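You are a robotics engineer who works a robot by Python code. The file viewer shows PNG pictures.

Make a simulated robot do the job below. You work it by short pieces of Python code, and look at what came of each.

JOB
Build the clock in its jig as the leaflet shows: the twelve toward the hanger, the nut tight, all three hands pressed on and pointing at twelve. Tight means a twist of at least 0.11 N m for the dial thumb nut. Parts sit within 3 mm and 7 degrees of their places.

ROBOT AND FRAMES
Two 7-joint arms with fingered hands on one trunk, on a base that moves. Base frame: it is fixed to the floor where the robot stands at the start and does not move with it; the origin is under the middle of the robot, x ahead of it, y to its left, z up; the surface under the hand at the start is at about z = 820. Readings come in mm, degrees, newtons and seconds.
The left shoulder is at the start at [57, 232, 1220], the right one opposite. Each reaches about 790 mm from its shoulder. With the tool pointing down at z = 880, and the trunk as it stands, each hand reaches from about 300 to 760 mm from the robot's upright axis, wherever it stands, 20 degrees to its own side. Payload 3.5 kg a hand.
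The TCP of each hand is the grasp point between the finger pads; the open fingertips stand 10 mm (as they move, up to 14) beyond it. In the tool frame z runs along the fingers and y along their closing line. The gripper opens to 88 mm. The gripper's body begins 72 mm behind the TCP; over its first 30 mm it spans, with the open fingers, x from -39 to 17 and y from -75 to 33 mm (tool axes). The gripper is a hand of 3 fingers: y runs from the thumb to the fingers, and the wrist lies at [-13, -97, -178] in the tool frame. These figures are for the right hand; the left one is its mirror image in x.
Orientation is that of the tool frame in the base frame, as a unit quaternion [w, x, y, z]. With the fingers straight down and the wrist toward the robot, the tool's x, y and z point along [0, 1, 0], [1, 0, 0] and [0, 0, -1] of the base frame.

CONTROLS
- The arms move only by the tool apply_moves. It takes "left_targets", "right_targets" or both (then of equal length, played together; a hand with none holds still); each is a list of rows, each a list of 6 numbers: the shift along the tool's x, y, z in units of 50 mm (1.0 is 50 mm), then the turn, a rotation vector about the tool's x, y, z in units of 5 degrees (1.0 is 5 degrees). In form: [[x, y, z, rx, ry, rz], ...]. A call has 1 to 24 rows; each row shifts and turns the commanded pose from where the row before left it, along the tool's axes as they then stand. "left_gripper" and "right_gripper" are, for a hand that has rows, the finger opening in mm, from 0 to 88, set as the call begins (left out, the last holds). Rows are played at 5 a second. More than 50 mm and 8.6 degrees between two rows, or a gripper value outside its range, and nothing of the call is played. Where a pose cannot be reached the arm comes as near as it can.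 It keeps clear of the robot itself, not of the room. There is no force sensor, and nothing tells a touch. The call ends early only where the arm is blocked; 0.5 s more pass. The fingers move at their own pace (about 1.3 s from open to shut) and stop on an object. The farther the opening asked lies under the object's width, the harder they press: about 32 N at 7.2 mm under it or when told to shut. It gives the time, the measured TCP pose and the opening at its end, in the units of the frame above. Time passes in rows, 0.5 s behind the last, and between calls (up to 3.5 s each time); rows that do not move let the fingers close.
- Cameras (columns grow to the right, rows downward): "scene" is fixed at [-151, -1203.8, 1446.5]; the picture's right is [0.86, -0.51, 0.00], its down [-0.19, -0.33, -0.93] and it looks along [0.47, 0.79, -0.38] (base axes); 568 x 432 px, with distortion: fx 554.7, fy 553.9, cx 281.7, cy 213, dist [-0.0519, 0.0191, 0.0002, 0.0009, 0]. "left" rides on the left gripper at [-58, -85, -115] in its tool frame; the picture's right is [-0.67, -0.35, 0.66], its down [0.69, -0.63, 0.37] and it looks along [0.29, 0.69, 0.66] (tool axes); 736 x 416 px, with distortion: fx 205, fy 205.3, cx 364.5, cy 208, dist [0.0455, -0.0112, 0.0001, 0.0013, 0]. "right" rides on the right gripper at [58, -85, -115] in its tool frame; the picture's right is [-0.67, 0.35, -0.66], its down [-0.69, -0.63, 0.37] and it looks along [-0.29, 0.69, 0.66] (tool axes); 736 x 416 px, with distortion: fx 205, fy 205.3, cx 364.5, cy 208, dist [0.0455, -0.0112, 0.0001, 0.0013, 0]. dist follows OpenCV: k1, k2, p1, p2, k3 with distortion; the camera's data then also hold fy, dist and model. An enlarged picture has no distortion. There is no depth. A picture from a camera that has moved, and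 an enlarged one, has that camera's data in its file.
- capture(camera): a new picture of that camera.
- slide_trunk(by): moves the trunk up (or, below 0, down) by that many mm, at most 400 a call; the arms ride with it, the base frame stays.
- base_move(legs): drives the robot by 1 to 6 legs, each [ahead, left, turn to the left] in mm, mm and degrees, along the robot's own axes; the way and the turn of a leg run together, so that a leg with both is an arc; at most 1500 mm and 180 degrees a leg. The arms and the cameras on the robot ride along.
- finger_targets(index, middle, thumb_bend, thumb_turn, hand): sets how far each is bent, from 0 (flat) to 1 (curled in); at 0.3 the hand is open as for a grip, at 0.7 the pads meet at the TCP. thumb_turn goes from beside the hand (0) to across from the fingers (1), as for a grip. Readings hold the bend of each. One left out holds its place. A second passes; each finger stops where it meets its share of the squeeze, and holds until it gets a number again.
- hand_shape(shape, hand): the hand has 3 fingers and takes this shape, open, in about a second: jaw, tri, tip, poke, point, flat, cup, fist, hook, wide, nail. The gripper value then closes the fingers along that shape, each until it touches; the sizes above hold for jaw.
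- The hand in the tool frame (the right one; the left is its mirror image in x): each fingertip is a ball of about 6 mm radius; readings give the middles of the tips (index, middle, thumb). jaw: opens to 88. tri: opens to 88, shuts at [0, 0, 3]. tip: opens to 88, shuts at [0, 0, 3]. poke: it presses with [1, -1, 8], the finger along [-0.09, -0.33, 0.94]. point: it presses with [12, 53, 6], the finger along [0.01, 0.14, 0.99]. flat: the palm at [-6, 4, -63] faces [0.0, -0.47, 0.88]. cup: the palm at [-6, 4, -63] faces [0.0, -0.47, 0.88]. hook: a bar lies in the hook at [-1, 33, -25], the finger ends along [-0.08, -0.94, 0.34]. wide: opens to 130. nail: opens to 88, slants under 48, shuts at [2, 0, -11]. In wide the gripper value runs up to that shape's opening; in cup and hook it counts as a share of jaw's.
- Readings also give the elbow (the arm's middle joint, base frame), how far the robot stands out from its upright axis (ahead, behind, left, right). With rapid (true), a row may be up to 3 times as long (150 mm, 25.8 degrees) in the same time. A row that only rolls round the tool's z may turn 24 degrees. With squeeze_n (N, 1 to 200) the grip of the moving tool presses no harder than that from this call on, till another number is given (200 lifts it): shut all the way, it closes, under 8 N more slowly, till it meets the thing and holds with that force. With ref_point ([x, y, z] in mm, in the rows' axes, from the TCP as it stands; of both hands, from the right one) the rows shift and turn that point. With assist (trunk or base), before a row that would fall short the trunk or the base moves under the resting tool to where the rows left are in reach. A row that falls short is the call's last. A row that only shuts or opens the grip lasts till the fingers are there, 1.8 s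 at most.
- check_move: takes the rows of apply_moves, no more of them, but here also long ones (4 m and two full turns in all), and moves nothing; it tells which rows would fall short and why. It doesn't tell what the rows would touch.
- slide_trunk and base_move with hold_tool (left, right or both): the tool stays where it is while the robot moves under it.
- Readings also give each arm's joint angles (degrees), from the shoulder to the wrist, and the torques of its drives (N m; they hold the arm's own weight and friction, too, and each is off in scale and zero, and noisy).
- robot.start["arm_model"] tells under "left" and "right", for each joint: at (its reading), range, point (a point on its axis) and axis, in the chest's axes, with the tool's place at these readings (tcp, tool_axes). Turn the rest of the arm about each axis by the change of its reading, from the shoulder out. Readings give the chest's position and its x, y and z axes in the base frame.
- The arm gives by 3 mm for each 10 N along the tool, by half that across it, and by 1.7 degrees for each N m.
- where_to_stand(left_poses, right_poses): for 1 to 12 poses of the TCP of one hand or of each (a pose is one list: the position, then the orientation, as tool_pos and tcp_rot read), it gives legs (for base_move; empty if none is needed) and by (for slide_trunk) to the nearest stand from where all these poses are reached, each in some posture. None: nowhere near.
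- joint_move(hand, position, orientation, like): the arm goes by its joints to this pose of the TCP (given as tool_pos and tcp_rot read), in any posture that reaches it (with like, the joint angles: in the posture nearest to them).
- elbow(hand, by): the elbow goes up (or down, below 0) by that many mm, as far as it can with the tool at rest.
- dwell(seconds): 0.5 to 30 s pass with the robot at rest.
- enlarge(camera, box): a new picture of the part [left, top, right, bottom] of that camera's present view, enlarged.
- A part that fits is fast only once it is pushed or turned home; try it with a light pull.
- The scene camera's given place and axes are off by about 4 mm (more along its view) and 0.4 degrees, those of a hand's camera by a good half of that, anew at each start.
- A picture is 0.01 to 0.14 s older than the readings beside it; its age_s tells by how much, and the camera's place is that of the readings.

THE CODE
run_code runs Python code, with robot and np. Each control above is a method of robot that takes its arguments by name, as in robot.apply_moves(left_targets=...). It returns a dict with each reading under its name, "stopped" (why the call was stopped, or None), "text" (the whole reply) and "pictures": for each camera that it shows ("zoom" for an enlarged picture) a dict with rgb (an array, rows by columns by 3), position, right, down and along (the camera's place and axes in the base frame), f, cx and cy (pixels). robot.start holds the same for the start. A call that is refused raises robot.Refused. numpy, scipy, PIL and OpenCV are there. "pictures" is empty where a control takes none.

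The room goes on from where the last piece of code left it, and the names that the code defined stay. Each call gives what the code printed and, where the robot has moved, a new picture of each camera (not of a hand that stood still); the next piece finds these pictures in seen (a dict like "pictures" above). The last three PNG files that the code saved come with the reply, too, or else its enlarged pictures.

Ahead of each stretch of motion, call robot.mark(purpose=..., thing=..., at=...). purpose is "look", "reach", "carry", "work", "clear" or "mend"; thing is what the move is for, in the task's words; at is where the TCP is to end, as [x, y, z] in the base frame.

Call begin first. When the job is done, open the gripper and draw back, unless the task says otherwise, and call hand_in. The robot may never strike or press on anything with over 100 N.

Request:
begin()

```text
The code runs in /workdir/runs/start0.
t: 0.0
left_tool_pos: [406.3, -10.5, 1153.8]
left_tcp_rot: [0.0, 0.707, 0.707, -0.001]
left_gripper_width: 87.4
left_shape: jaw
left_bend: [0.3, 0.3, 0.3, 0.97]
left_fingertips: [[-5.3, 49.1, 2.2], [8.7, 49.8, 2.7], [0.0, -49.8, 0.7]]
left_joint angles: [120.6, 43.1, -80.5, 116.9, 113.9, -103.8, 133.8]
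left_joint torques: [12.14, 3.72, 5.09, -3.43, -0.35, -0.25, 0.14]
left_elbow: [311.4, 287.2, 1374.7]
right_tool_pos: [335.9, -431.3, 1023.8]
right_tcp_rot: [-0.001, 0.707, 0.708, 0.001]
right_gripper_width: 87.7
right_shape: jaw
right_bend: [0.3, 0.3, 0.3, 0.97]
right_fingertips: [[5.2, 49.0, 2.6], [-8.9, 50.2, 3.2], [-1.3, -49.5, 0.5]]
right_joint angles: [9.9, 144.2, -43.0, 134.2, 11.1, -3.1, 119.1]
right_joint torques: [3.86, 8.86, 3.12, -3.32, 0.07, -0.05, 0.1]
right_elbow: [53.9, -431.9, 1426.4]
trunk travel left (down, up): [-271.0, 184.0]
robot x, y, heading: [-2.1, -2.9, -0.0]
stands out: [469.0, 230.0, 345.0, 513.0]
chest position: [0.4, -1.9, 1194.6]
chest axes: [[0.9957, 0.0001, -0.0925], [0.0, 1.0, 0.0013], [0.0925, -0.0013, 0.9957]]
at 0 s; pictures: scene, right, left
```

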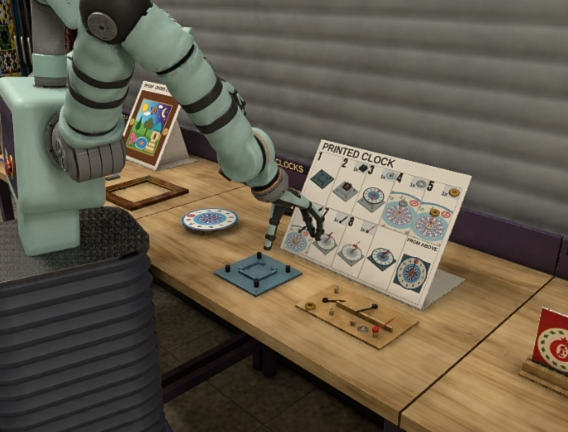

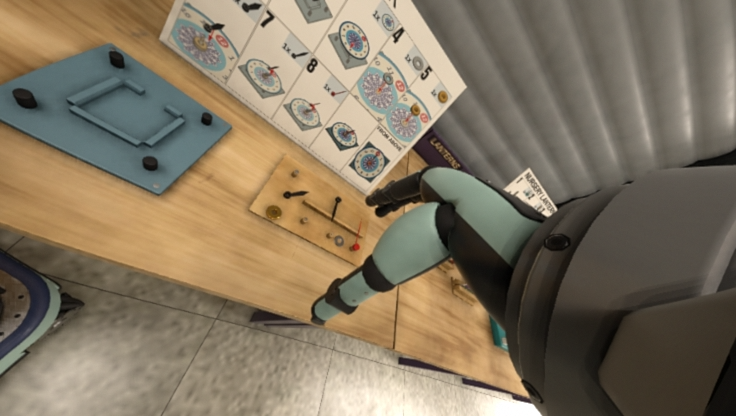

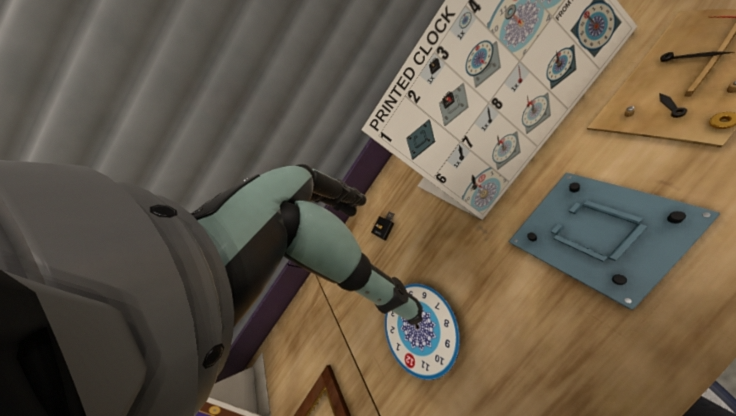

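```python
from PIL import Image
import cv2, os
print(robot.start.keys())
for k,v in robot.start['pictures'].items():
    print(k,{a:(b if a!='rgb' else b.shape) for a,b in v.items()})
def save(p,name):
    Image.fromarray(p['rgb'] if isinstance(p,dict) else p).save(name)
r=robot.enlarge(camera='scene',box=[275,135,475,310]); z1=r['pictures']['zoom']; save(z1,'z1.png')
print({a:(b if a!='rgb' else b.shape) for a,b in z1.items()})
r=robot.enlarge(camera='scene',box=[285,270,425,360]); z2=r['pictures']['zoom']; save(z2,'z2.png')
r=robot.enlarge(camera='scene',box=[170,190,310,305]); z3=r['pictures']['zoom']; save(z3,'z3.png')
print(robot.start['arm_model'])
```

```text
dict_keys(['stopped', 'text', 't', 'left_tool_pos', 'left_tcp_rot', 'left_gripper_width', 'left_shape', 'left_bend', 'left_fingertips', 'left_joint angles', 'left_joint torques', 'left_elbow', 'right_tool_pos', 'right_tcp_rot', 'right_gripper_width', 'right_shape', 'right_bend', 'right_fingertips', 'right_joint angles', 'right_joint torques', 'right_elbow', 'trunk travel left (down, up)', 'robot x, y, heading', 'stands out', 'chest position', 'chest axes', 'pictures', 'arm_model'])
scene {'position': array([ -151. , -1203.8,  1446.5]), 'right': array([ 0.8589, -0.5122,  0.    ]), 'down': array([-0.1942, -0.3256, -0.9254]), 'along': array([ 0.4739,  0.7948, -0.3791]), 'f': 554.7, 'cx': 281.7, 'cy': 213.0, 'fy': 553.9, 'dist': array([-0.0519,  0.0191,  0.0002,  0.0009,  0.    ]), 'model': 'radial', 'age_s': 0.064, 'rgb': (432, 568, 3)}
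right {'position': array([ 250.5, -371.7, 1139.7]), 'right': array([ 0.3486, -0.6707,  0.6548]), 'down': array([-0.6289, -0.6853, -0.3671]), 'along': array([ 0.6949, -0.2839, -0.6607]), 'f': 205.0, 'cx': 364.5, 'cy': 208.0, 'fy': 205.3, 'dist': array([ 0.0455, -0.0112,  0.0001,  0.0013,  0.    ]), 'model': 'radial', 'age_s': 0.045, 'rgb': (416, 736, 3)}
left {'position': array([ 320.5,  -69.6, 1268.3]), 'right': array([-0.3487, -0.67  , -0.6554]), 'down': array([-0.6303,  0.6851, -0.3651]), 'along': array([ 0.6937,  0.2858, -0.6612]), 'f': 205.0, 'cx': 364.5, 'cy': 208.0, 'fy': 205.3, 'dist': array([ 0.0455, -0.0112,  0.0001,  0.0013,  0.    ]), 'model': 'radial', 'age_s': 0.036, 'rgb': (416, 736, 3)}
{'position': array([ -151. , -1203.8,  1446.5]), 'right': array([ 0.8589, -0.5122,  0.    ]), 'down': array([-0.1942, -0.3256, -0.9254]), 'along': array([ 0.4739,  0.7948, -0.3791]), 'f': 1364.6, 'cx': 52.9, 'cy': 193.4, 'age_s': 0.064, 'rgb': (434, 568, 3)}
{'left': {'at': [120.62, 43.09, -80.48, 116.93, 113.9, -103.79, 133.76], 'range': [[-66.0, 170.0], [-23.0, 147.0], [-147.0, 147.0], [2.0, 144.0], [-164.0, 164.0], [-164.0, 164.0], [-172.0, 172.0]], 'point': [[37.6, 174.5, 0.8], [54.7, 233.1, 29.5], [124.5, 258.6, 80.8], [295.7, 290.6, 203.0], [310.7, 195.8, 202.1], [292.2, 5.6, 166.9], [329.3, 5.5, 126.3]], 'axis': [[0.0005, -0.9557, -0.2943], [-0.511, -0.2532, 0.8214], [-0.773, -0.2826, -0.568], [0.5661, 0.0967, -0.8186], [0.095, 0.9788, 0.1813], [-0.7994, 0.5984, -0.0535], [-0.674, 0.0015, 0.7387]], 'slides': [False, False, False, False, False, False, False], 'tcp': [405.4, -7.5, -1.0], 'tool_axes': [[-0.0005, 1.0, -0.0025], [0.9956, 0.0007, 0.0937], [0.0937, -0.0024, -0.9956]]}, 'right': {'at': [9.85, 144.17, -42.99, 134.22, 11.13, -3.14, 119.14], 'range': [[-66.0, 170.0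], [-23.0, 147.0], [-147.0, 147.0], [2.0, 144.0], [-164.0, 164.0], [-164.0, 164.0], [-172.0, 172.0]], 'point': [[37.5, -171.5, 1.3], [40.9, -238.8, 1.6], [31.5, -291.8, 74.1], [33.0, -430.4, 235.6], [107.3, -449.2, 177.9], [234.9, -441.2, 31.5], [272.0, -441.2, -9.2]], 'axis': [[-0.0007, -0.955, 0.2967], [-0.9849, -0.0507, -0.1653], [-0.1046, -0.587, 0.8028], [0.5708, 0.6256, 0.5318], [0.6566, 0.0411, -0.7531], [0.8958, 0.4218, 0.1399], [0.674, -0.0006, -0.7387]], 'slides': [False, False, False, False, False, False, False], 'tcp': [348.0, -428.6, -136.5], 'tool_axes': [[-0.0001, 1.0, -0.001], [0.9956, 0.0002, 0.0937], [0.0937, -0.0009, -0.9956]]}}
at 0 s; pictures: z1.png, z2.png, z3.png
```

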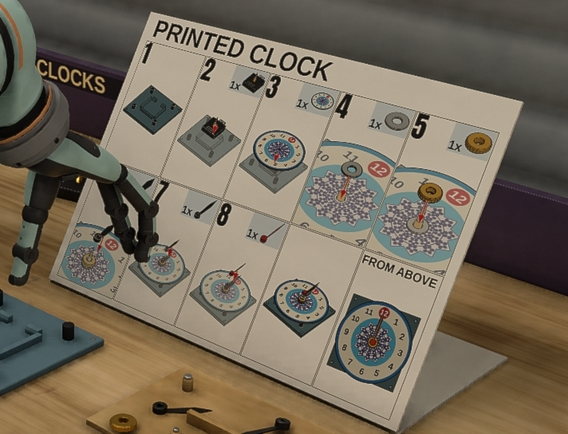

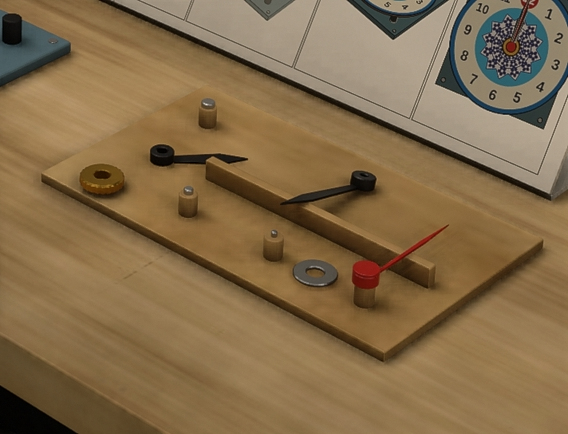

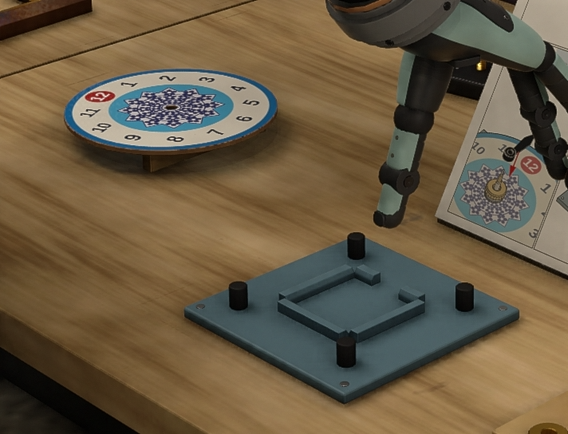

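```python
def zoom(cam,box,name=None,up=1):
    r=robot.enlarge(camera=cam,box=box); z=r['pictures']['zoom']
    if name:
        im=Image.fromarray(z['rgb'])
        if up!=1: im=im.resize((int(im.width*up),int(im.height*up)),Image.LANCZOS)
        im.save(name)
    return z
a=zoom('scene',[300,145,395,220],'z1.png',1.6)
a=zoom('scene',[375,165,470,240],'z2.png',1.6)
a=zoom('scene',[335,225,435,300],'z3.png',1.6)
```

```text
at 0 s; pictures: z1.png, z2.png, z3.png
```

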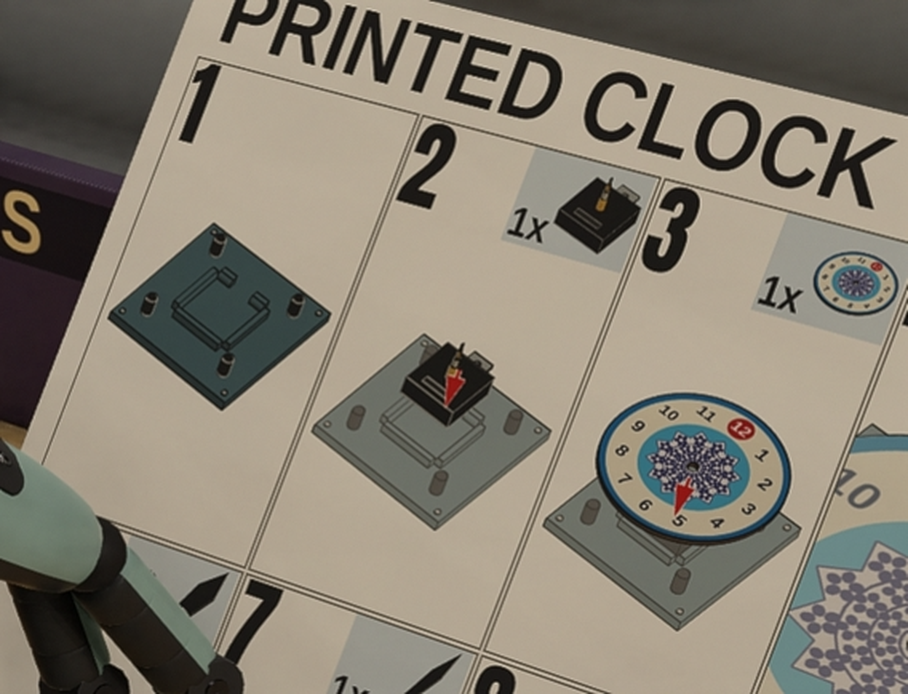

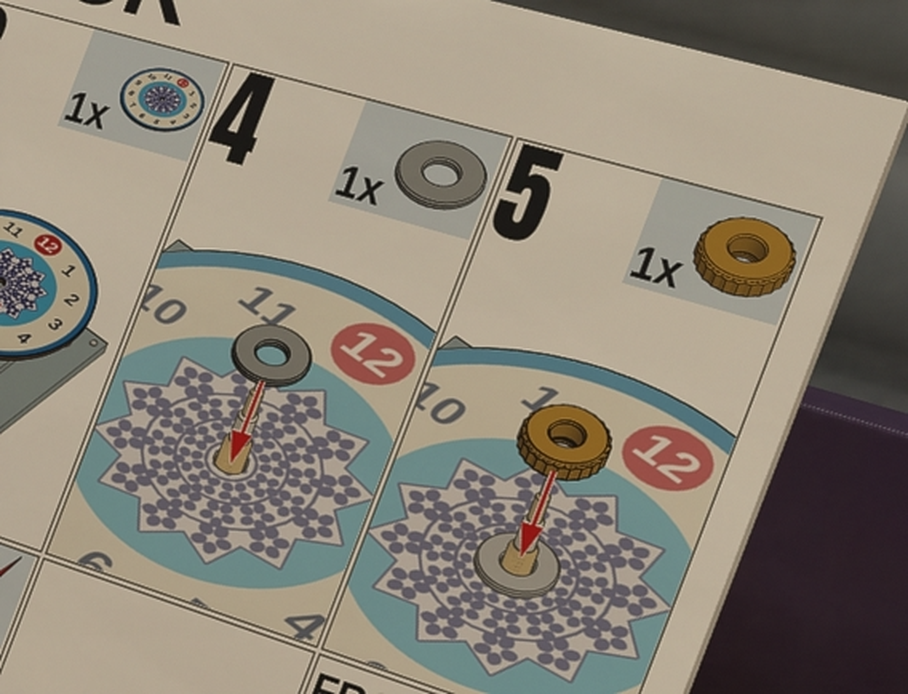

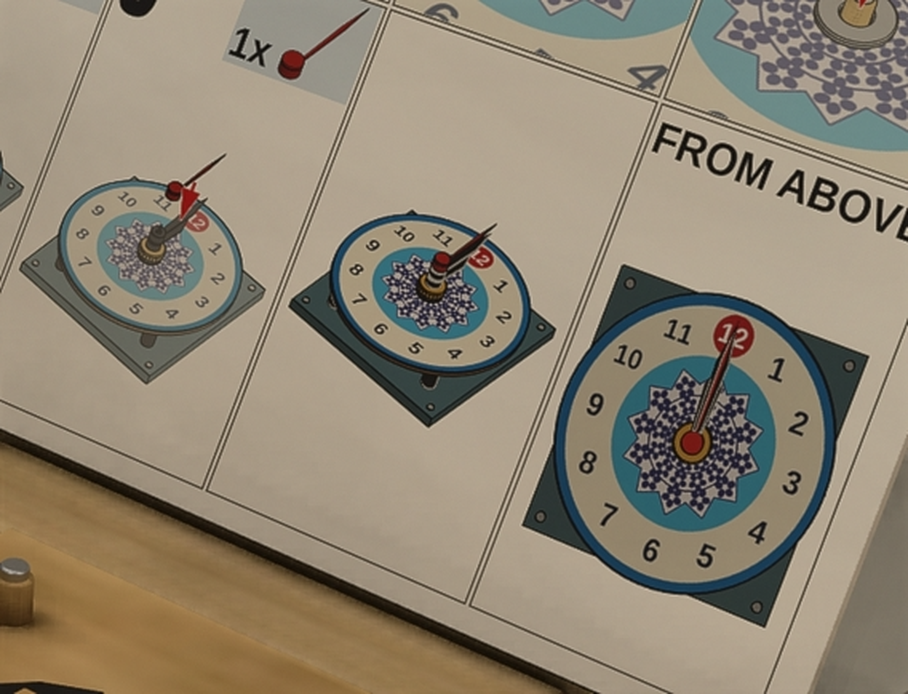

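```python
a=zoom('left',[350,195,420,255],'z1.png',1.3)
a=zoom('left',[390,40,510,170],'z2.png',1.5)
a=zoom('left',[430,70,580,230],'z3.png',1.5)
```

```text
at 0 s; pictures: z1.png, z2.png, z3.png
```

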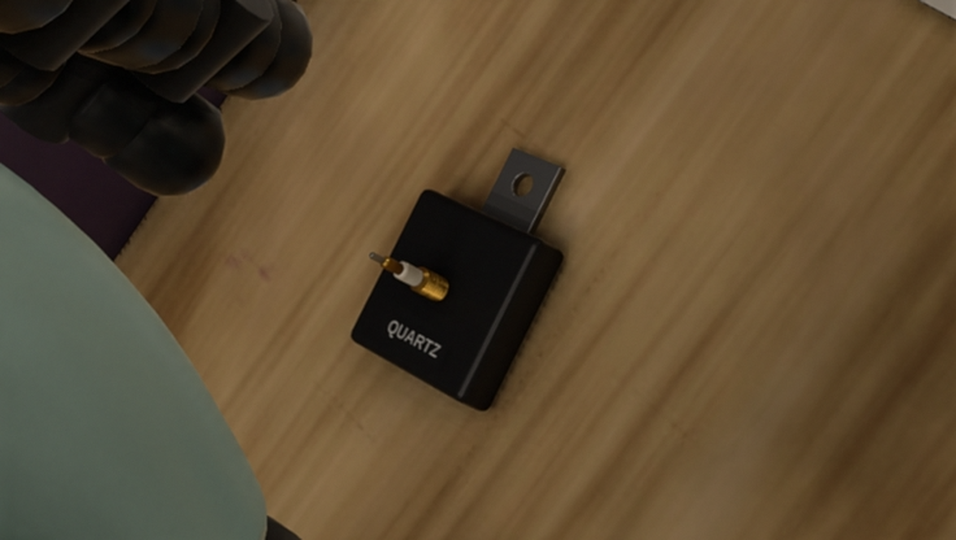

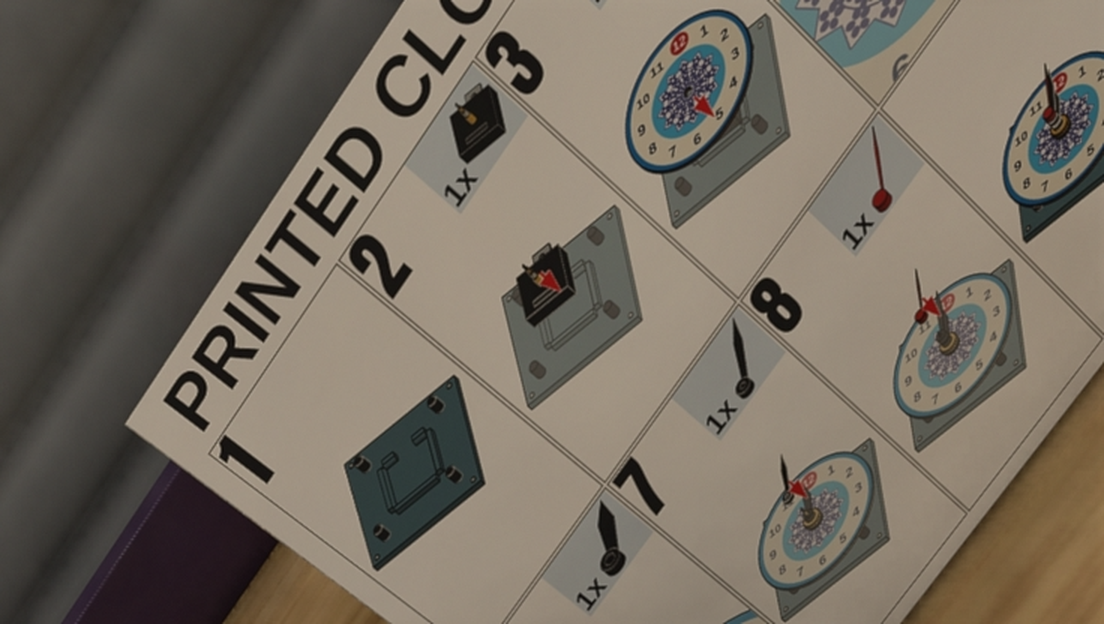

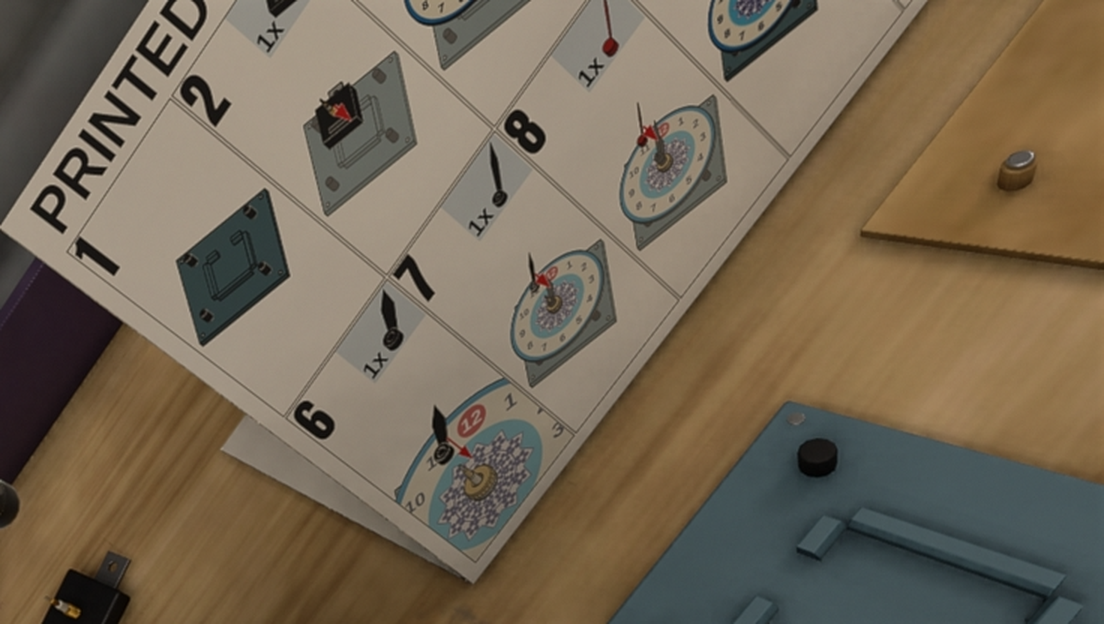

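```python
Z={}
Z['jl']=zoom('left',[500,160,730,320],'z1.png',1.5)
Z['jr']=zoom('right',[0,35,240,200],'z2.png',1.5)
Z['js']=zoom('scene',[208,235,308,305],'z3.png',1.5)
for k in Z: print(k,Z[k]['rgb'].shape,Z[k]['f'],Z[k]['cx'],Z[k]['cy'],Z[k]['along'])
```

```text
jl (416, 736, 3) 547.5 -268.1 125.4 [ 0.6937  0.2858 -0.6612]
jr (416, 736, 3) 518.9 951.5 435.6 [ 0.6949 -0.2839 -0.6607]
js (434, 568, 3) 3142.6 418.6 -107.2 [ 0.4739  0.7948 -0.3791]
at 0 s; pictures: z1.png, z2.png, z3.png
```

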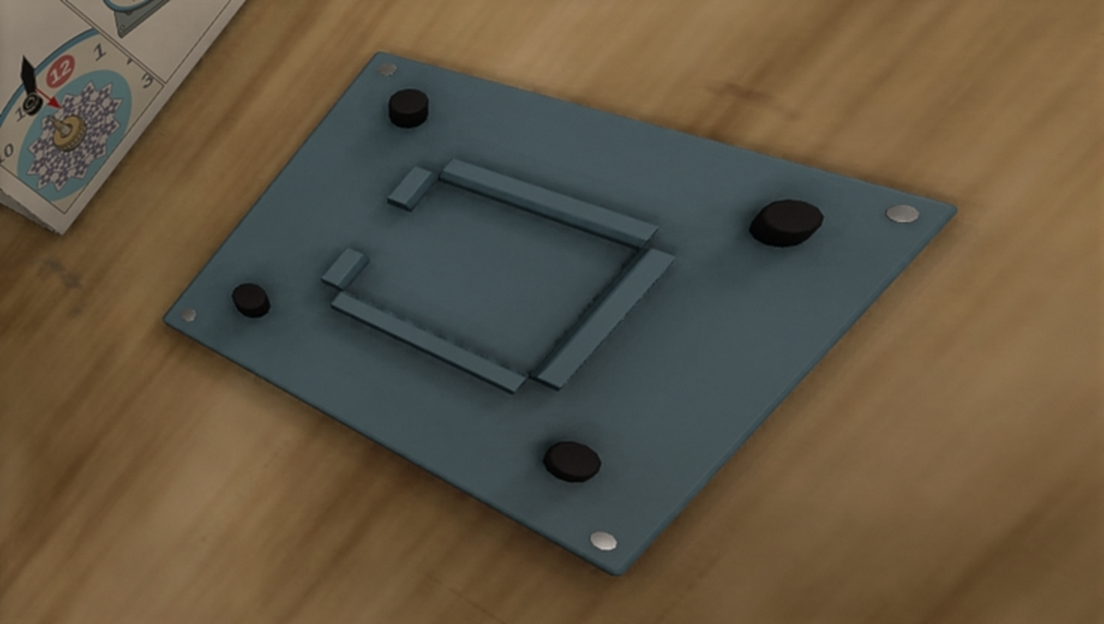

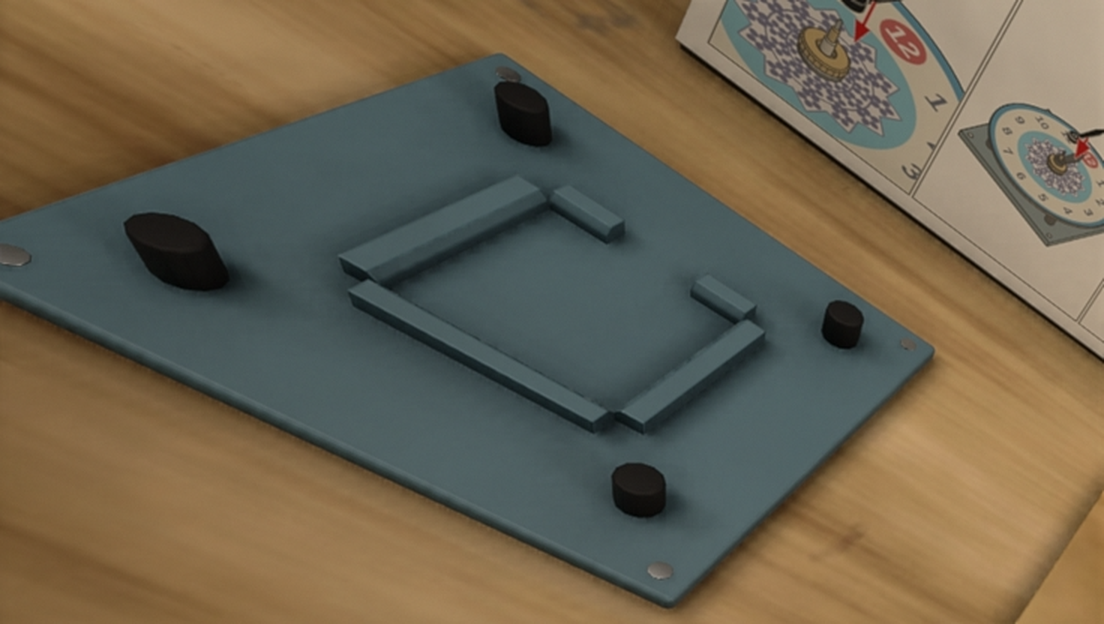

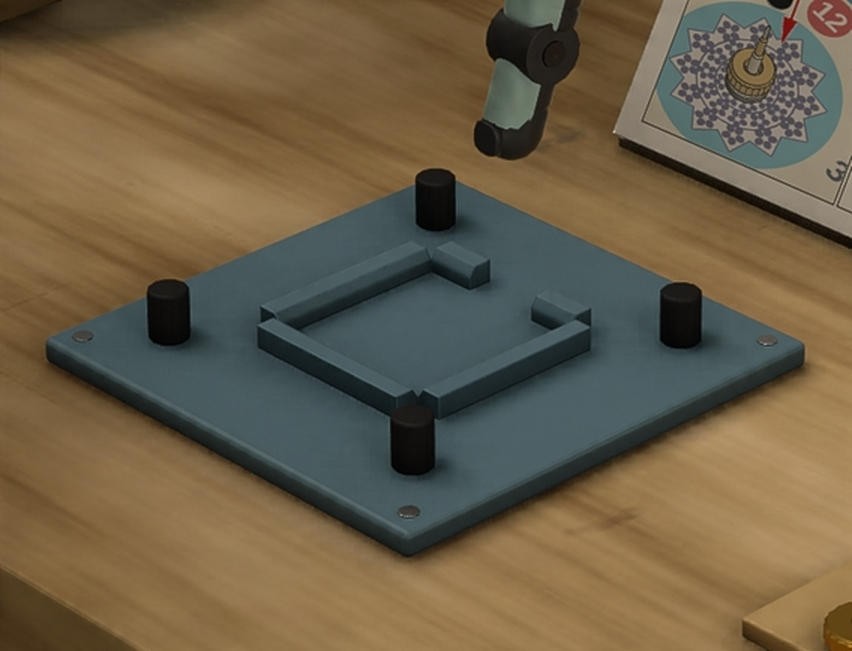

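```python
Z['tl']=zoom('left',[580,0,736,150],'z1.png',1.5)
Z['tr']=zoom('right',[245,150,385,270],'z2.png',1.5)
Z['ts']=zoom('scene',[295,280,400,350],'z3.png',1.8)
for k in Z: print(k,Z[k]['rgb'].shape,Z[k]['f'],Z[k]['cx'],Z[k]['cy'],Z[k]['along'])
```

```text
jl (416, 736, 3) 547.5 -268.1 125.4 [ 0.6937  0.2858 -0.6612]
jr (416, 736, 3) 518.9 951.5 435.6 [ 0.6949 -0.2839 -0.6607]
js (434, 568, 3) 3142.6 418.6 -107.2 [ 0.4739  0.7948 -0.3791]
tl (416, 736, 3) 550.4 -273.4 564.2 [ 0.6937  0.2858 -0.6612]
tr (416, 736, 3) 714.7 538.0 201.1 [ 0.6949 -0.2839 -0.6607]
ts (434, 568, 3) 2986.5 -71.7 -335.0 [ 0.4739  0.7948 -0.3791]
at 0 s; pictures: z1.png, z2.png, z3.png
```

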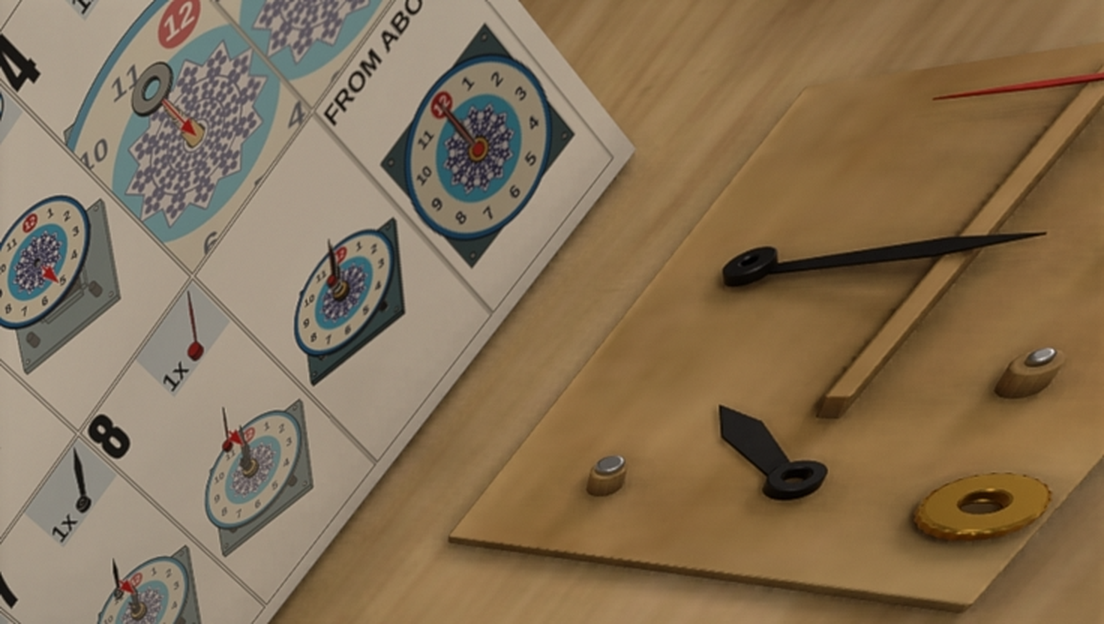

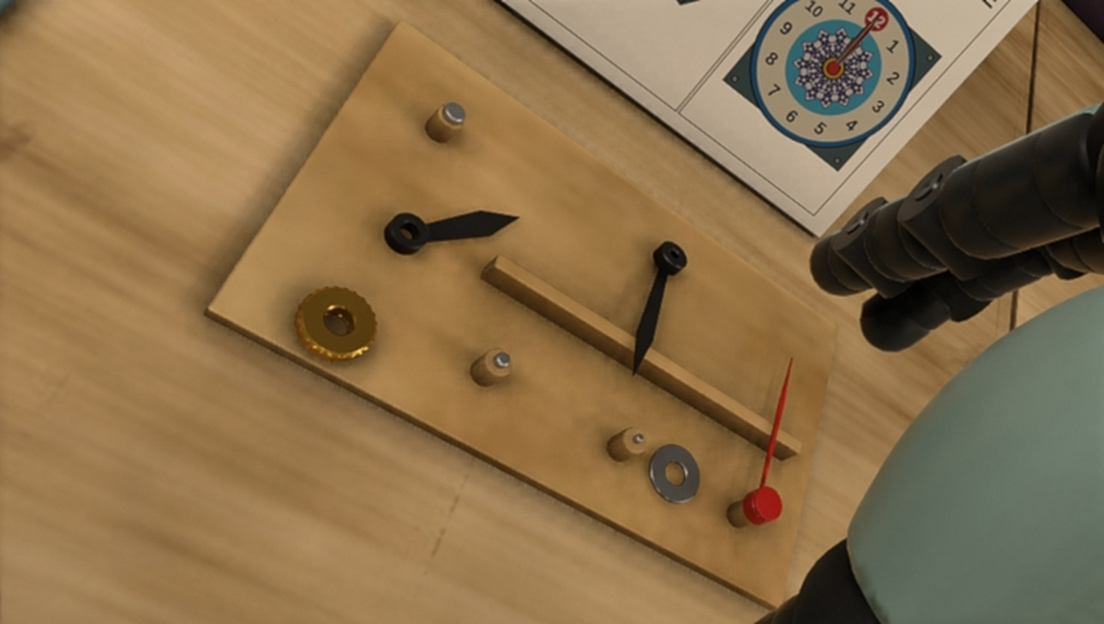

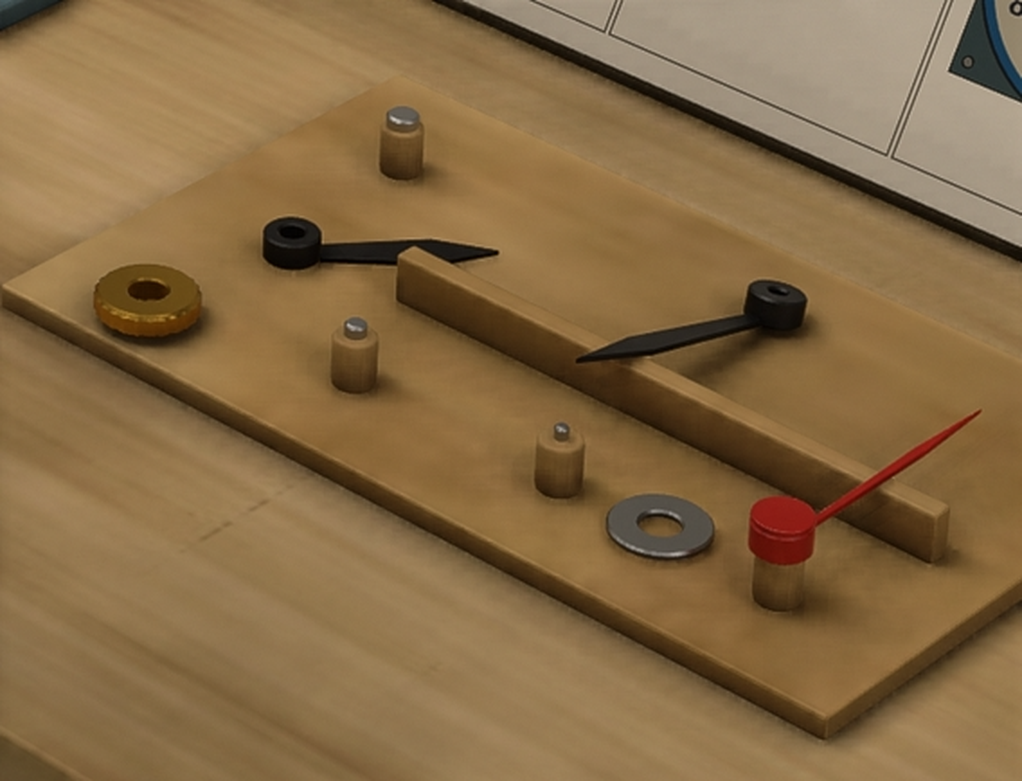

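```python
from scipy.spatial.transform import Rotation as Rot
from scipy.optimize import least_squares
np.set_printoptions(precision=2,suppress=True,linewidth=150)
def ray(p,u,v,up=1):
    if up!=1: u=(u+0.5)/up-0.5; v=(v+0.5)/up-0.5
    fy=p.get('fy',p['f'])
    x=(u-p['cx'])/p['f']; y=(v-p['cy'])/fy
    if p.get('dist') is not None and 'dist' in p:
        K=np.array([[p['f'],0,p['cx']],[0,fy,p['cy']],[0,0,1.]])
        x,y=cv2.undistortPointsIter(np.array([[[u,v]]],float),K,np.array(p['dist'],float),None,None,(cv2.TERM_CRITERIA_COUNT,50,1e-9))[0,0]
    d=x*np.array(p['right'])+y*np.array(p['down'])+np.array(p['along'])
    return np.array(p['position'],float),d/np.linalg.norm(d)
def proj(p,X,up=1):
    X=np.atleast_2d(np.array(X,float))-p['position']
    c=np.stack([X@p['right'],X@p['down'],X@p['along']],1)
    x=c[:,0]/c[:,2]; y=c[:,1]/c[:,2]
    if 'dist' in p and p['dist'] is not None:
        k1,k2,p1,p2,k3=p['dist']; r2=x*x+y*y; s=1+k1*r2+k2*r2*r2+k3*r2**3
        x,y=x*s+2*p1*x*y+p2*(r2+2*x*x), y*s+p1*(r2+2*y*y)+2*p2*x*y
    uv=np.stack([p['f']*x+p['cx'],p.get('fy',p['f'])*y+p['cy']],1)
    return np.squeeze((uv+0.5)*up-0.5)
def tri(rays):
    A=np.zeros((3,3));b=np.zeros(3)
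    for o,d in rays:
        M=np.eye(3)-np.outer(d,d);A+=M;b+=M@o
    X=np.linalg.solve(A,b)
    return X,np.array([np.linalg.norm(np.cross(X-o,d)) for o,d in rays])
def onz(r,z):
    o,d=r; return o+d*(z-o[2])/d[2]
UP={'jl':1.5,'jr':1.5,'js':1.5,'tl':1.5,'tr':1.5,'ts':1.8}
obs={
 'screwFR':{'jl':(386,69),'jr':(907,344),'js':(766,340)},
 'screwFL':{'jl':(188,315),'jr':(507,74)},
 'screwNL':{'jl':(603,541),'jr':(10,255),'js':(82,336)},
 'screwNR':{'jl':(902,213),'jr':(659,570),'js':(408,511)},
 'postFR':{'jl':(408,102),'jr':(844,313),'js':(681,290)},
 'postFL':{'jl':(250,297),'jr':(520,96),'js':(435,176)},
 'postNL':{'jl':(573,460),'jr':(166,233),'js':(168,287)},
 'postNR':{'jl':(792,216),'jr':(638,480),'js':(412,413)},
 'peg1':{'tl':(610,464),'tr':(453,112),'ts':(402,114)},
 'peg2':{'tl':(1042,355),'tr':(503,358),'ts':(355,323)},
 'peg3':{'tr':(639,438),'ts':(561,427)},
 'nut':{'tl':(987,501),'tr':(338,320),'ts':(148,289)},
 'hourhub':{'tl':(797,474),'tr':(407,231),'ts':(292,231)},
 'hourtip':{'tl':(720,405),'tr':(519,217),'ts':(498,252)},
 'minhub':{'tl':(751,260),'tr':(671,256),'ts':(778,292)},
 'mintip':{'tl':(1046,233),'tr':(635,374),'ts':(577,360)},
 'sectip':{'tl':(934,99),'tr':(792,357),'ts':(981,410)},
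 'sechub':{'tr':(764,504),'ts':(783,515)},
 'washer':{'tr':(675,473),'ts':(660,522)},
 'trayNL':{'tl':(967,604),'tr':(206,310),'ts':(2,288)},
}
for n,o in obs.items():
    X,e=tri([ray(Z[k],*uv,UP[k]) for k,uv in o.items()]); print(n,X,e)
```

```text
screwFR [ 479.12 -230.46  826.79] [2.75 4.37 6.46]
screwFL [ 447.84 -102.72  833.31] [0.68 0.68]
screwNL [ 317.83 -132.35  825.82] [3.21 5.09 6.53]
screwNR [ 349.9  -262.16  826.  ] [3.31 4.28 6.16]
postFR [ 458.58 -218.04  841.77] [2.25 4.21 5.86]
postFL [ 434.42 -121.78  842.07] [2.29 4.8  6.3 ]
postNL [ 338.3  -144.73  841.03] [2.89 4.45 6.02]
postNR [ 362.13 -241.79  841.28] [2.87 3.93 5.83]
peg1 [ 501.76 -350.94  838.7 ] [2.35 3.87 5.69]
peg2 [ 441.8  -417.3   838.22] [2.31 4.09 5.75]
peg3 [ 455.19 -469.73  836.06] [4.45 4.45]
nut [ 418.44 -373.65  830.69] [2.68 4.05 5.67]
hourhub [ 459.52 -368.82  830.12] [2.85 3.58 5.63]
hourtip [ 499.   -391.77  824.86] [2.23 4.22 5.83]
minhub [ 533.54 -444.25  831.12] [2.58 3.23 5.1 ]
mintip [ 470.57 -455.69  840.92] [1.92 4.36 5.75]
sectip [ 534.51 -507.63  836.47] [1.79 4.04 5.37]
sechub [ 468.36 -522.75  840.51] [3.7 3.7]
washer [ 463.28 -492.77  823.54] [4.31 4.31]
trayNL [ 398.96 -346.27  822.32] [3.12 3.69 5.86]
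at 0 s; pictures: none, as the robot has not moved
```

```python
Z['ds']=zoom('scene',[163,185,258,257],'z1.png',1.8); UP['ds']=1.8
Z['dl']=zoom('left',[375,278,470,385],'z2.png',1.6); UP['dl']=1.6
Z['ml']=zoom('left',[350,195,420,255],'z3.png',1.6); UP['ml']=1.6
for k in ['ds','dl','ml']: print(k,Z[k]['rgb'].shape,Z[k]['f'],Z[k]['cx'],Z[k]['cy'],Z[k]['along'])
```

```text
ds (434, 568, 3) 3304.2 709.0 168.9 [ 0.47  0.79 -0.38]
dl (416, 736, 3) 824.9 139.2 -276.7 [ 0.69  0.29 -0.66]
ml (416, 736, 3) 1425.5 226.1 90.3 [ 0.69  0.29 -0.66]
at 0 s; pictures: z1.png, z2.png, z3.png
```

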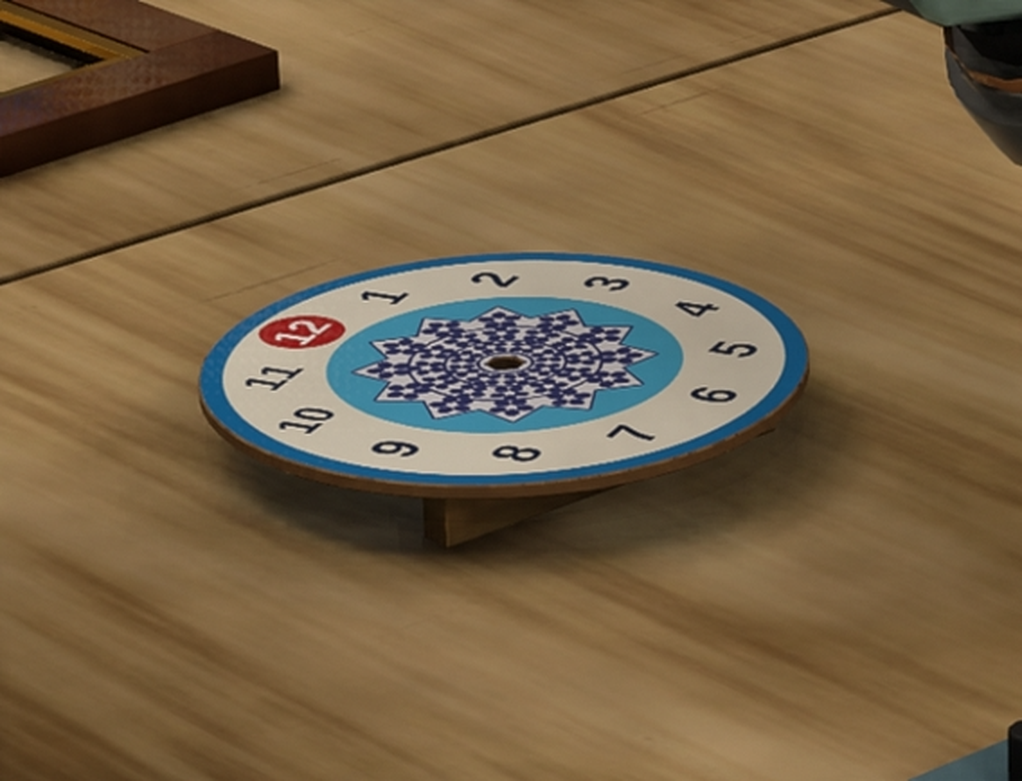

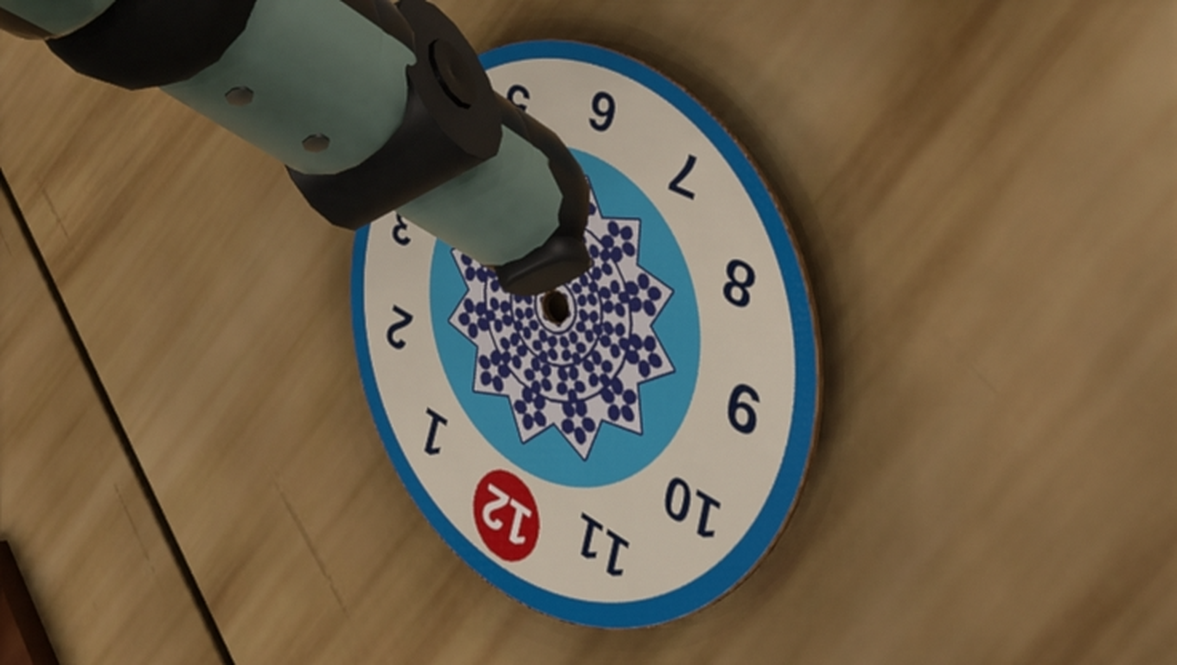

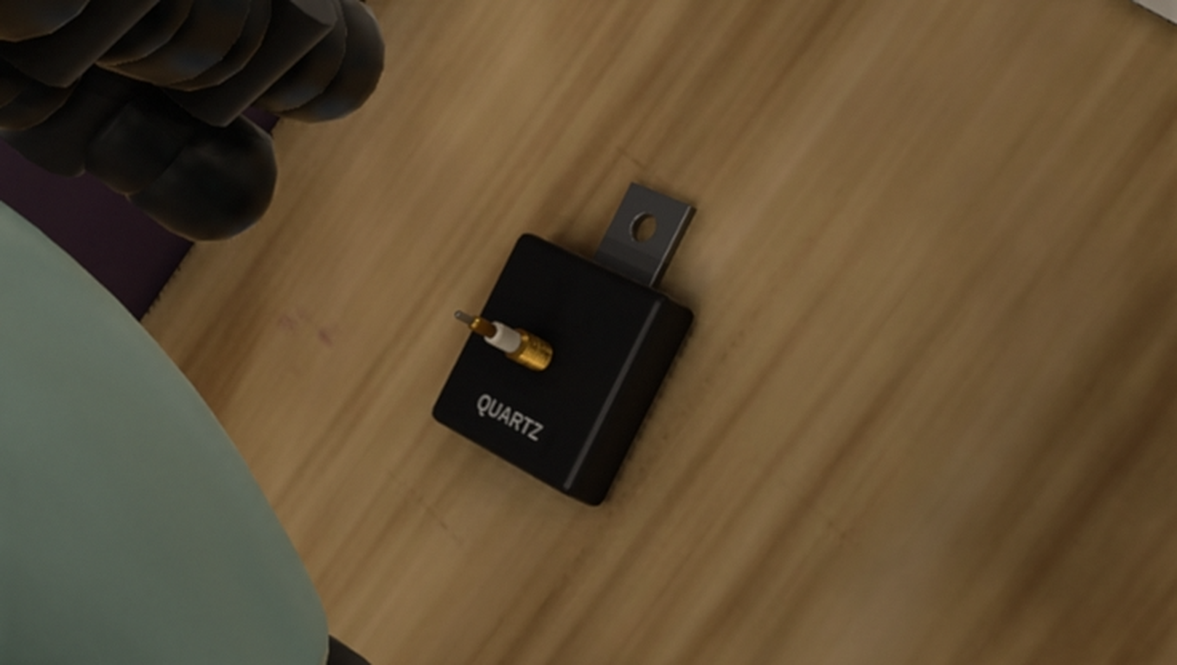

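```python
CAM={'jl':'left','jr':'right','js':'scene','tl':'left','tr':'right','ts':'scene','ds':'scene','dl':'left','ml':'left'}
CORR={c:np.zeros(6) for c in ['left','right','scene']}
def corr(p,c6,extra=None):
    R=np.stack([p['right'],p['down'],p['along']],1).astype(float)
    U,_,Vt=np.linalg.svd(R); R=U@Vt
    if extra is not None: c6=c6+extra
    R2=R@Rot.from_rotvec(np.radians(c6[3:])).as_matrix()
    q=dict(p); q['position']=np.array(p['position'])+R@c6[:3]; q['right'],q['down'],q['along']=R2.T
    return q
def C(k): return corr(Z[k],CORR[CAM[k]])
obs.update({
 'dialc':{'ds':(504,362),'dl':(555,307)},
 'dial12':{'ds':(302,332),'dl':(506,515)},
 'dial8':{'ds':(516,453),'dl':(739,283)},
 'dial9':{'ds':(395,448),'dl':(743,409)},
 'dial6':{'ds':(713,394),'dl':(602,111)},
 'dial2':{'ds':(495,279),'dl':(399,328)},
})
SAMEZ=[['screwFR','screwFL','screwNL','screwNR'],['postFR','postFL','postNL','postNR'],['dialc','dial12','dial8','dial9','dial6','dial2']]
PTS={}
def bundle(verbose=True):
    names=[n for n in obs if len(obs[n])>1]
    X0=np.array([tri([ray(C(k),*uv,UP[k]) for k,uv in obs[n].items()])[0] for n in names])
    cams=['left','right','scene']
    def res(x):
        cc={c:x[6*i:6*i+6] for i,c in enumerate(cams)}; X=x[18:].reshape(-1,3)
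        P={k:corr(Z[k],cc[CAM[k]]) for k in {k for n in names for k in obs[n]}}
        out=[]
        for n,Xn in zip(names,X):
            for k,uv in obs[n].items():
                d=np.linalg.norm(Xn-P[k]['position']); pe=(proj(P[k],Xn,UP[k])-uv)
                out+=list(pe/np.hypot(1.5,0.2*P[k]['f']*UP[k]/d))
        for g in SAMEZ:
            z=np.array([X[names.index(n),2] for n in g]); out+=list((z-z.mean())/0.2)
        for c in cams:
            s=np.array([4,4,6,.4,.4,.4]) if c=='scene' else np.array([2,2,2.5,.22,.22,.22])
            out+=list(cc[c]/s)
        return np.array(out)
    s=least_squares(res,np.r_[np.concatenate([CORR[c] for c in cams]),X0.ravel()],loss='soft_l1',f_scale=2)
    for i,c in enumerate(cams): CORR[c]=s.x[6*i:6*i+6]
    for n,X in zip(names,s.x[18:].reshape(-1,3)):
        PTS[n]=X
        if verbose: print(n,X,tri([ray(C(k),*uv,UP[k]) for k,uv in obs[n].items()])[1])
    print(CORR,s.cost)
bundle()
zd=PTS['dialc'][2]
for uv in [(552,40),(820,375),(610,628),(352,290)]:
    X=onz(ray(C('dl'),*uv,UP['dl']),zd); print(X,np.linalg.norm(X-PTS['dialc']))
for uv in [(198,385),(808,358),(450,485),(560,252)]:
    X=onz(ray(C('ds'),*uv,UP['ds']),zd); print(X,np.linalg.norm(X-PTS['dialc']))
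```

```text
screwFR [ 481.55 -231.31  827.37] [0.32 0.13 0.26]
screwFL [ 449.7  -101.49  827.43] [0.02 0.02]
screwNL [ 320.16 -133.6   827.4 ] [0.13 0.34 0.24]
screwNR [ 351.84 -263.23  827.42] [0.25 0.16 0.17]
postFR [ 461.08 -218.91  842.35] [0.23 0.1  0.32]
postFL [ 437.12 -122.25  842.38] [0.35 0.2  0.26]
postNL [ 340.55 -145.8   842.35] [0.17 0.19 0.26]
postNR [ 364.25 -242.79  842.39] [0.18 0.36 0.27]
peg1 [ 503.92 -352.12  839.46] [0.06 0.12 0.06]
peg2 [ 443.4  -418.44  839.52] [0.2  0.43 0.24]
peg3 [ 456.14 -472.05  839.55] [0.14 0.14]
nut [ 420.09 -374.88  832.1 ] [0.17 0.21 0.14]
hourhub [ 461.39 -369.98  831.22] [0.39 0.48 0.09]
hourtip [ 500.87 -392.99  825.87] [0.14 0.29 0.15]
minhub [ 535.4  -445.59  832.38] [0.38 0.74 0.37]
mintip [ 472.05 -456.82  842.14] [0.46 0.81 0.36]
sectip [ 536.   -508.82  837.74] [0.37 0.49 0.12]
sechub [ 469.46 -524.82  844.04] [0.46 0.46]
washer [ 464.18 -494.97  827.19] [0.01 0.01]
trayNL [ 400.75 -347.28  823.71] [0.42 0.35 0.12]
dialc [423.93 141.51 841.4 ] [0.12 0.12]
dial12 [386.21 188.21 841.38] [0. 0.]
dial8 [401.9   85.05 841.39] [0.06 0.06]
dial9 [376.7  103.63 841.39] [0. 0.]
dial6 [461.75  94.27 841.4 ] [0.06 0.06]
dial2 [445.8  197.05 841.39] [0.17 0.17]
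{'left': array([-1.52,  0.56, -0.13,  0.08, -0.02,  0.04]), 'right': array([ 0.57,  1.72,  0.42, -0.11, -0.02, -0.16]), 'scene': array([ 1.35,  0.77,  5.81,  0.23,  0.24, -0.13])} 12.767608133215555
[489.39  96.62 841.4 ] 79.37331000985286
[373.84  78.95 841.4 ] 80.14872997400317
[351.2  171.93 841.4 ] 78.83366438498562
[464.29 208.71 841.4 ] 78.38049316909682
[348.85 167.79 841.4 ] 79.54212832700959
[493.99 103.64 841.4 ] 79.64125953864894
[379.28  74.95 841.4 ] 80.15524786500548
[469.54 206.26 841.4 ] 79.19999061895818
at 0 s; pictures: none, as the robot has not moved
```

```python
Z['hs']=zoom('scene',[250,175,345,260],'z1.png',1.8); UP['hs']=1.8; CAM['hs']='scene'
Z['hr']=zoom('right',[300,150,520,335],'z2.png',1.6); UP['hr']=1.6; CAM['hr']='right'
# table height from jig corner, stand rail
for uv in [(408,555),(47,358),(804,365)]:
    print('jig bottom',[onz(ray(C('js'),*uv,1.5),z) for z in (819,820)])
for uv in [(408,540),(47,343),(804,348)]:
    print('jig top',[onz(ray(C('js'),*uv,1.5),z) for z in (826,827)])
for uv in [(379,53),(957,208),(622,572),(164,320)]:
    print('jig top l',[onz(ray(C('jl'),*uv,1.5),z) for z in (826,827)])
for uv in [(448,547),(424,537),(600,490),(775,429)]:
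    print('rail',onz(ray(C('ds'),*uv,1.8),820))
for uv in [(524,233),(432,414),(568,488),(661,295)]:
    print('mov top',onz(ray(C('ml'),*uv,1.6),836))
for uv in [(694,316),(600,506)]:
    print('mov bot',onz(ray(C('ml'),*uv,1.6),820))
for uv in [(632,183),(694,207),(643,228)]:
    print('hanger',onz(ray(C('ml'),*uv,1.6),823))
print('shaft base',onz(ray(C('ml'),540,357,1.6),836))
sc=corr(robot.start['pictures']['scene'],CORR['scene'])
for uv in [(150,272),(400,412),(300,357)]: print('edge',onz(ray(sc,*uv),820))
for uv in [(283,250),(421,309),(464,279)]: print('leaflet foot',onz(ray(sc,*uv),820))
```

```text
jig bottom [array([ 347.92, -270.05,  819.  ]), array([ 347.13, -271.54,  820.  ])]
jig bottom [array([ 312.35, -126.  ,  819.  ]), array([ 311.61, -127.72,  820.  ])]
jig bottom [array([ 490.88, -236.26,  819.  ]), array([ 489.86, -237.8 ,  820.  ])]
jig top [array([ 345.91, -273.95,  826.  ]), array([ 345.11, -275.45,  827.  ])]
jig top [array([ 310.81, -130.1 ,  826.  ]), array([ 310.06, -131.84,  827.  ])]
jig top [array([ 489.06, -238.84,  826.  ]), array([ 488.03, -240.4 ,  827.  ])]
jig top l [array([ 489.6 , -236.43,  826.  ]), array([ 489.21, -236.06,  827.  ])]
jig top l [array([ 346.48, -271.86,  826.  ]), array([ 346.42, -271.4 ,  827.  ])]
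jig top l [array([ 311.44, -129.78,  826.  ]), array([ 311.46, -129.65,  827.  ])]
jig top l [array([454.38, -93.29, 826.  ]), array([454.08, -93.23, 827.  ])]
rail [381.83  84.61 820.  ]
rail [379.06  93.38 820.  ]
rail [430.13  97.61 820.  ]
rail [487.06 110.52 820.  ]
mov top [708.42  90.42 836.  ]
mov top [685.59 138.61 836.  ]
mov top [638.52 115.12 836.  ]
mov top [662.19  68.13 836.  ]
mov bot [662.77  68.92 820.  ]
mov bot [639.57 116.7  820.  ]
hanger [706.05  62.09 823.  ]
hanger [685.76  52.01 823.  ]
hanger [692.41  66.4  823.  ]
shaft base [674.39 104.15 836.  ]
edge [185.28 -43.17 820.  ]
edge [ 373.8  -703.12  820.  ]
edge [ 314.51 -500.31  820.  ]
leaflet foot [ 519.38 -100.7   820.  ]
leaflet foot [ 622.34 -492.71  820.  ]
leaflet foot [ 801.99 -448.21  820.  ]
at 0 s; pictures: z1.png, z2.png
```

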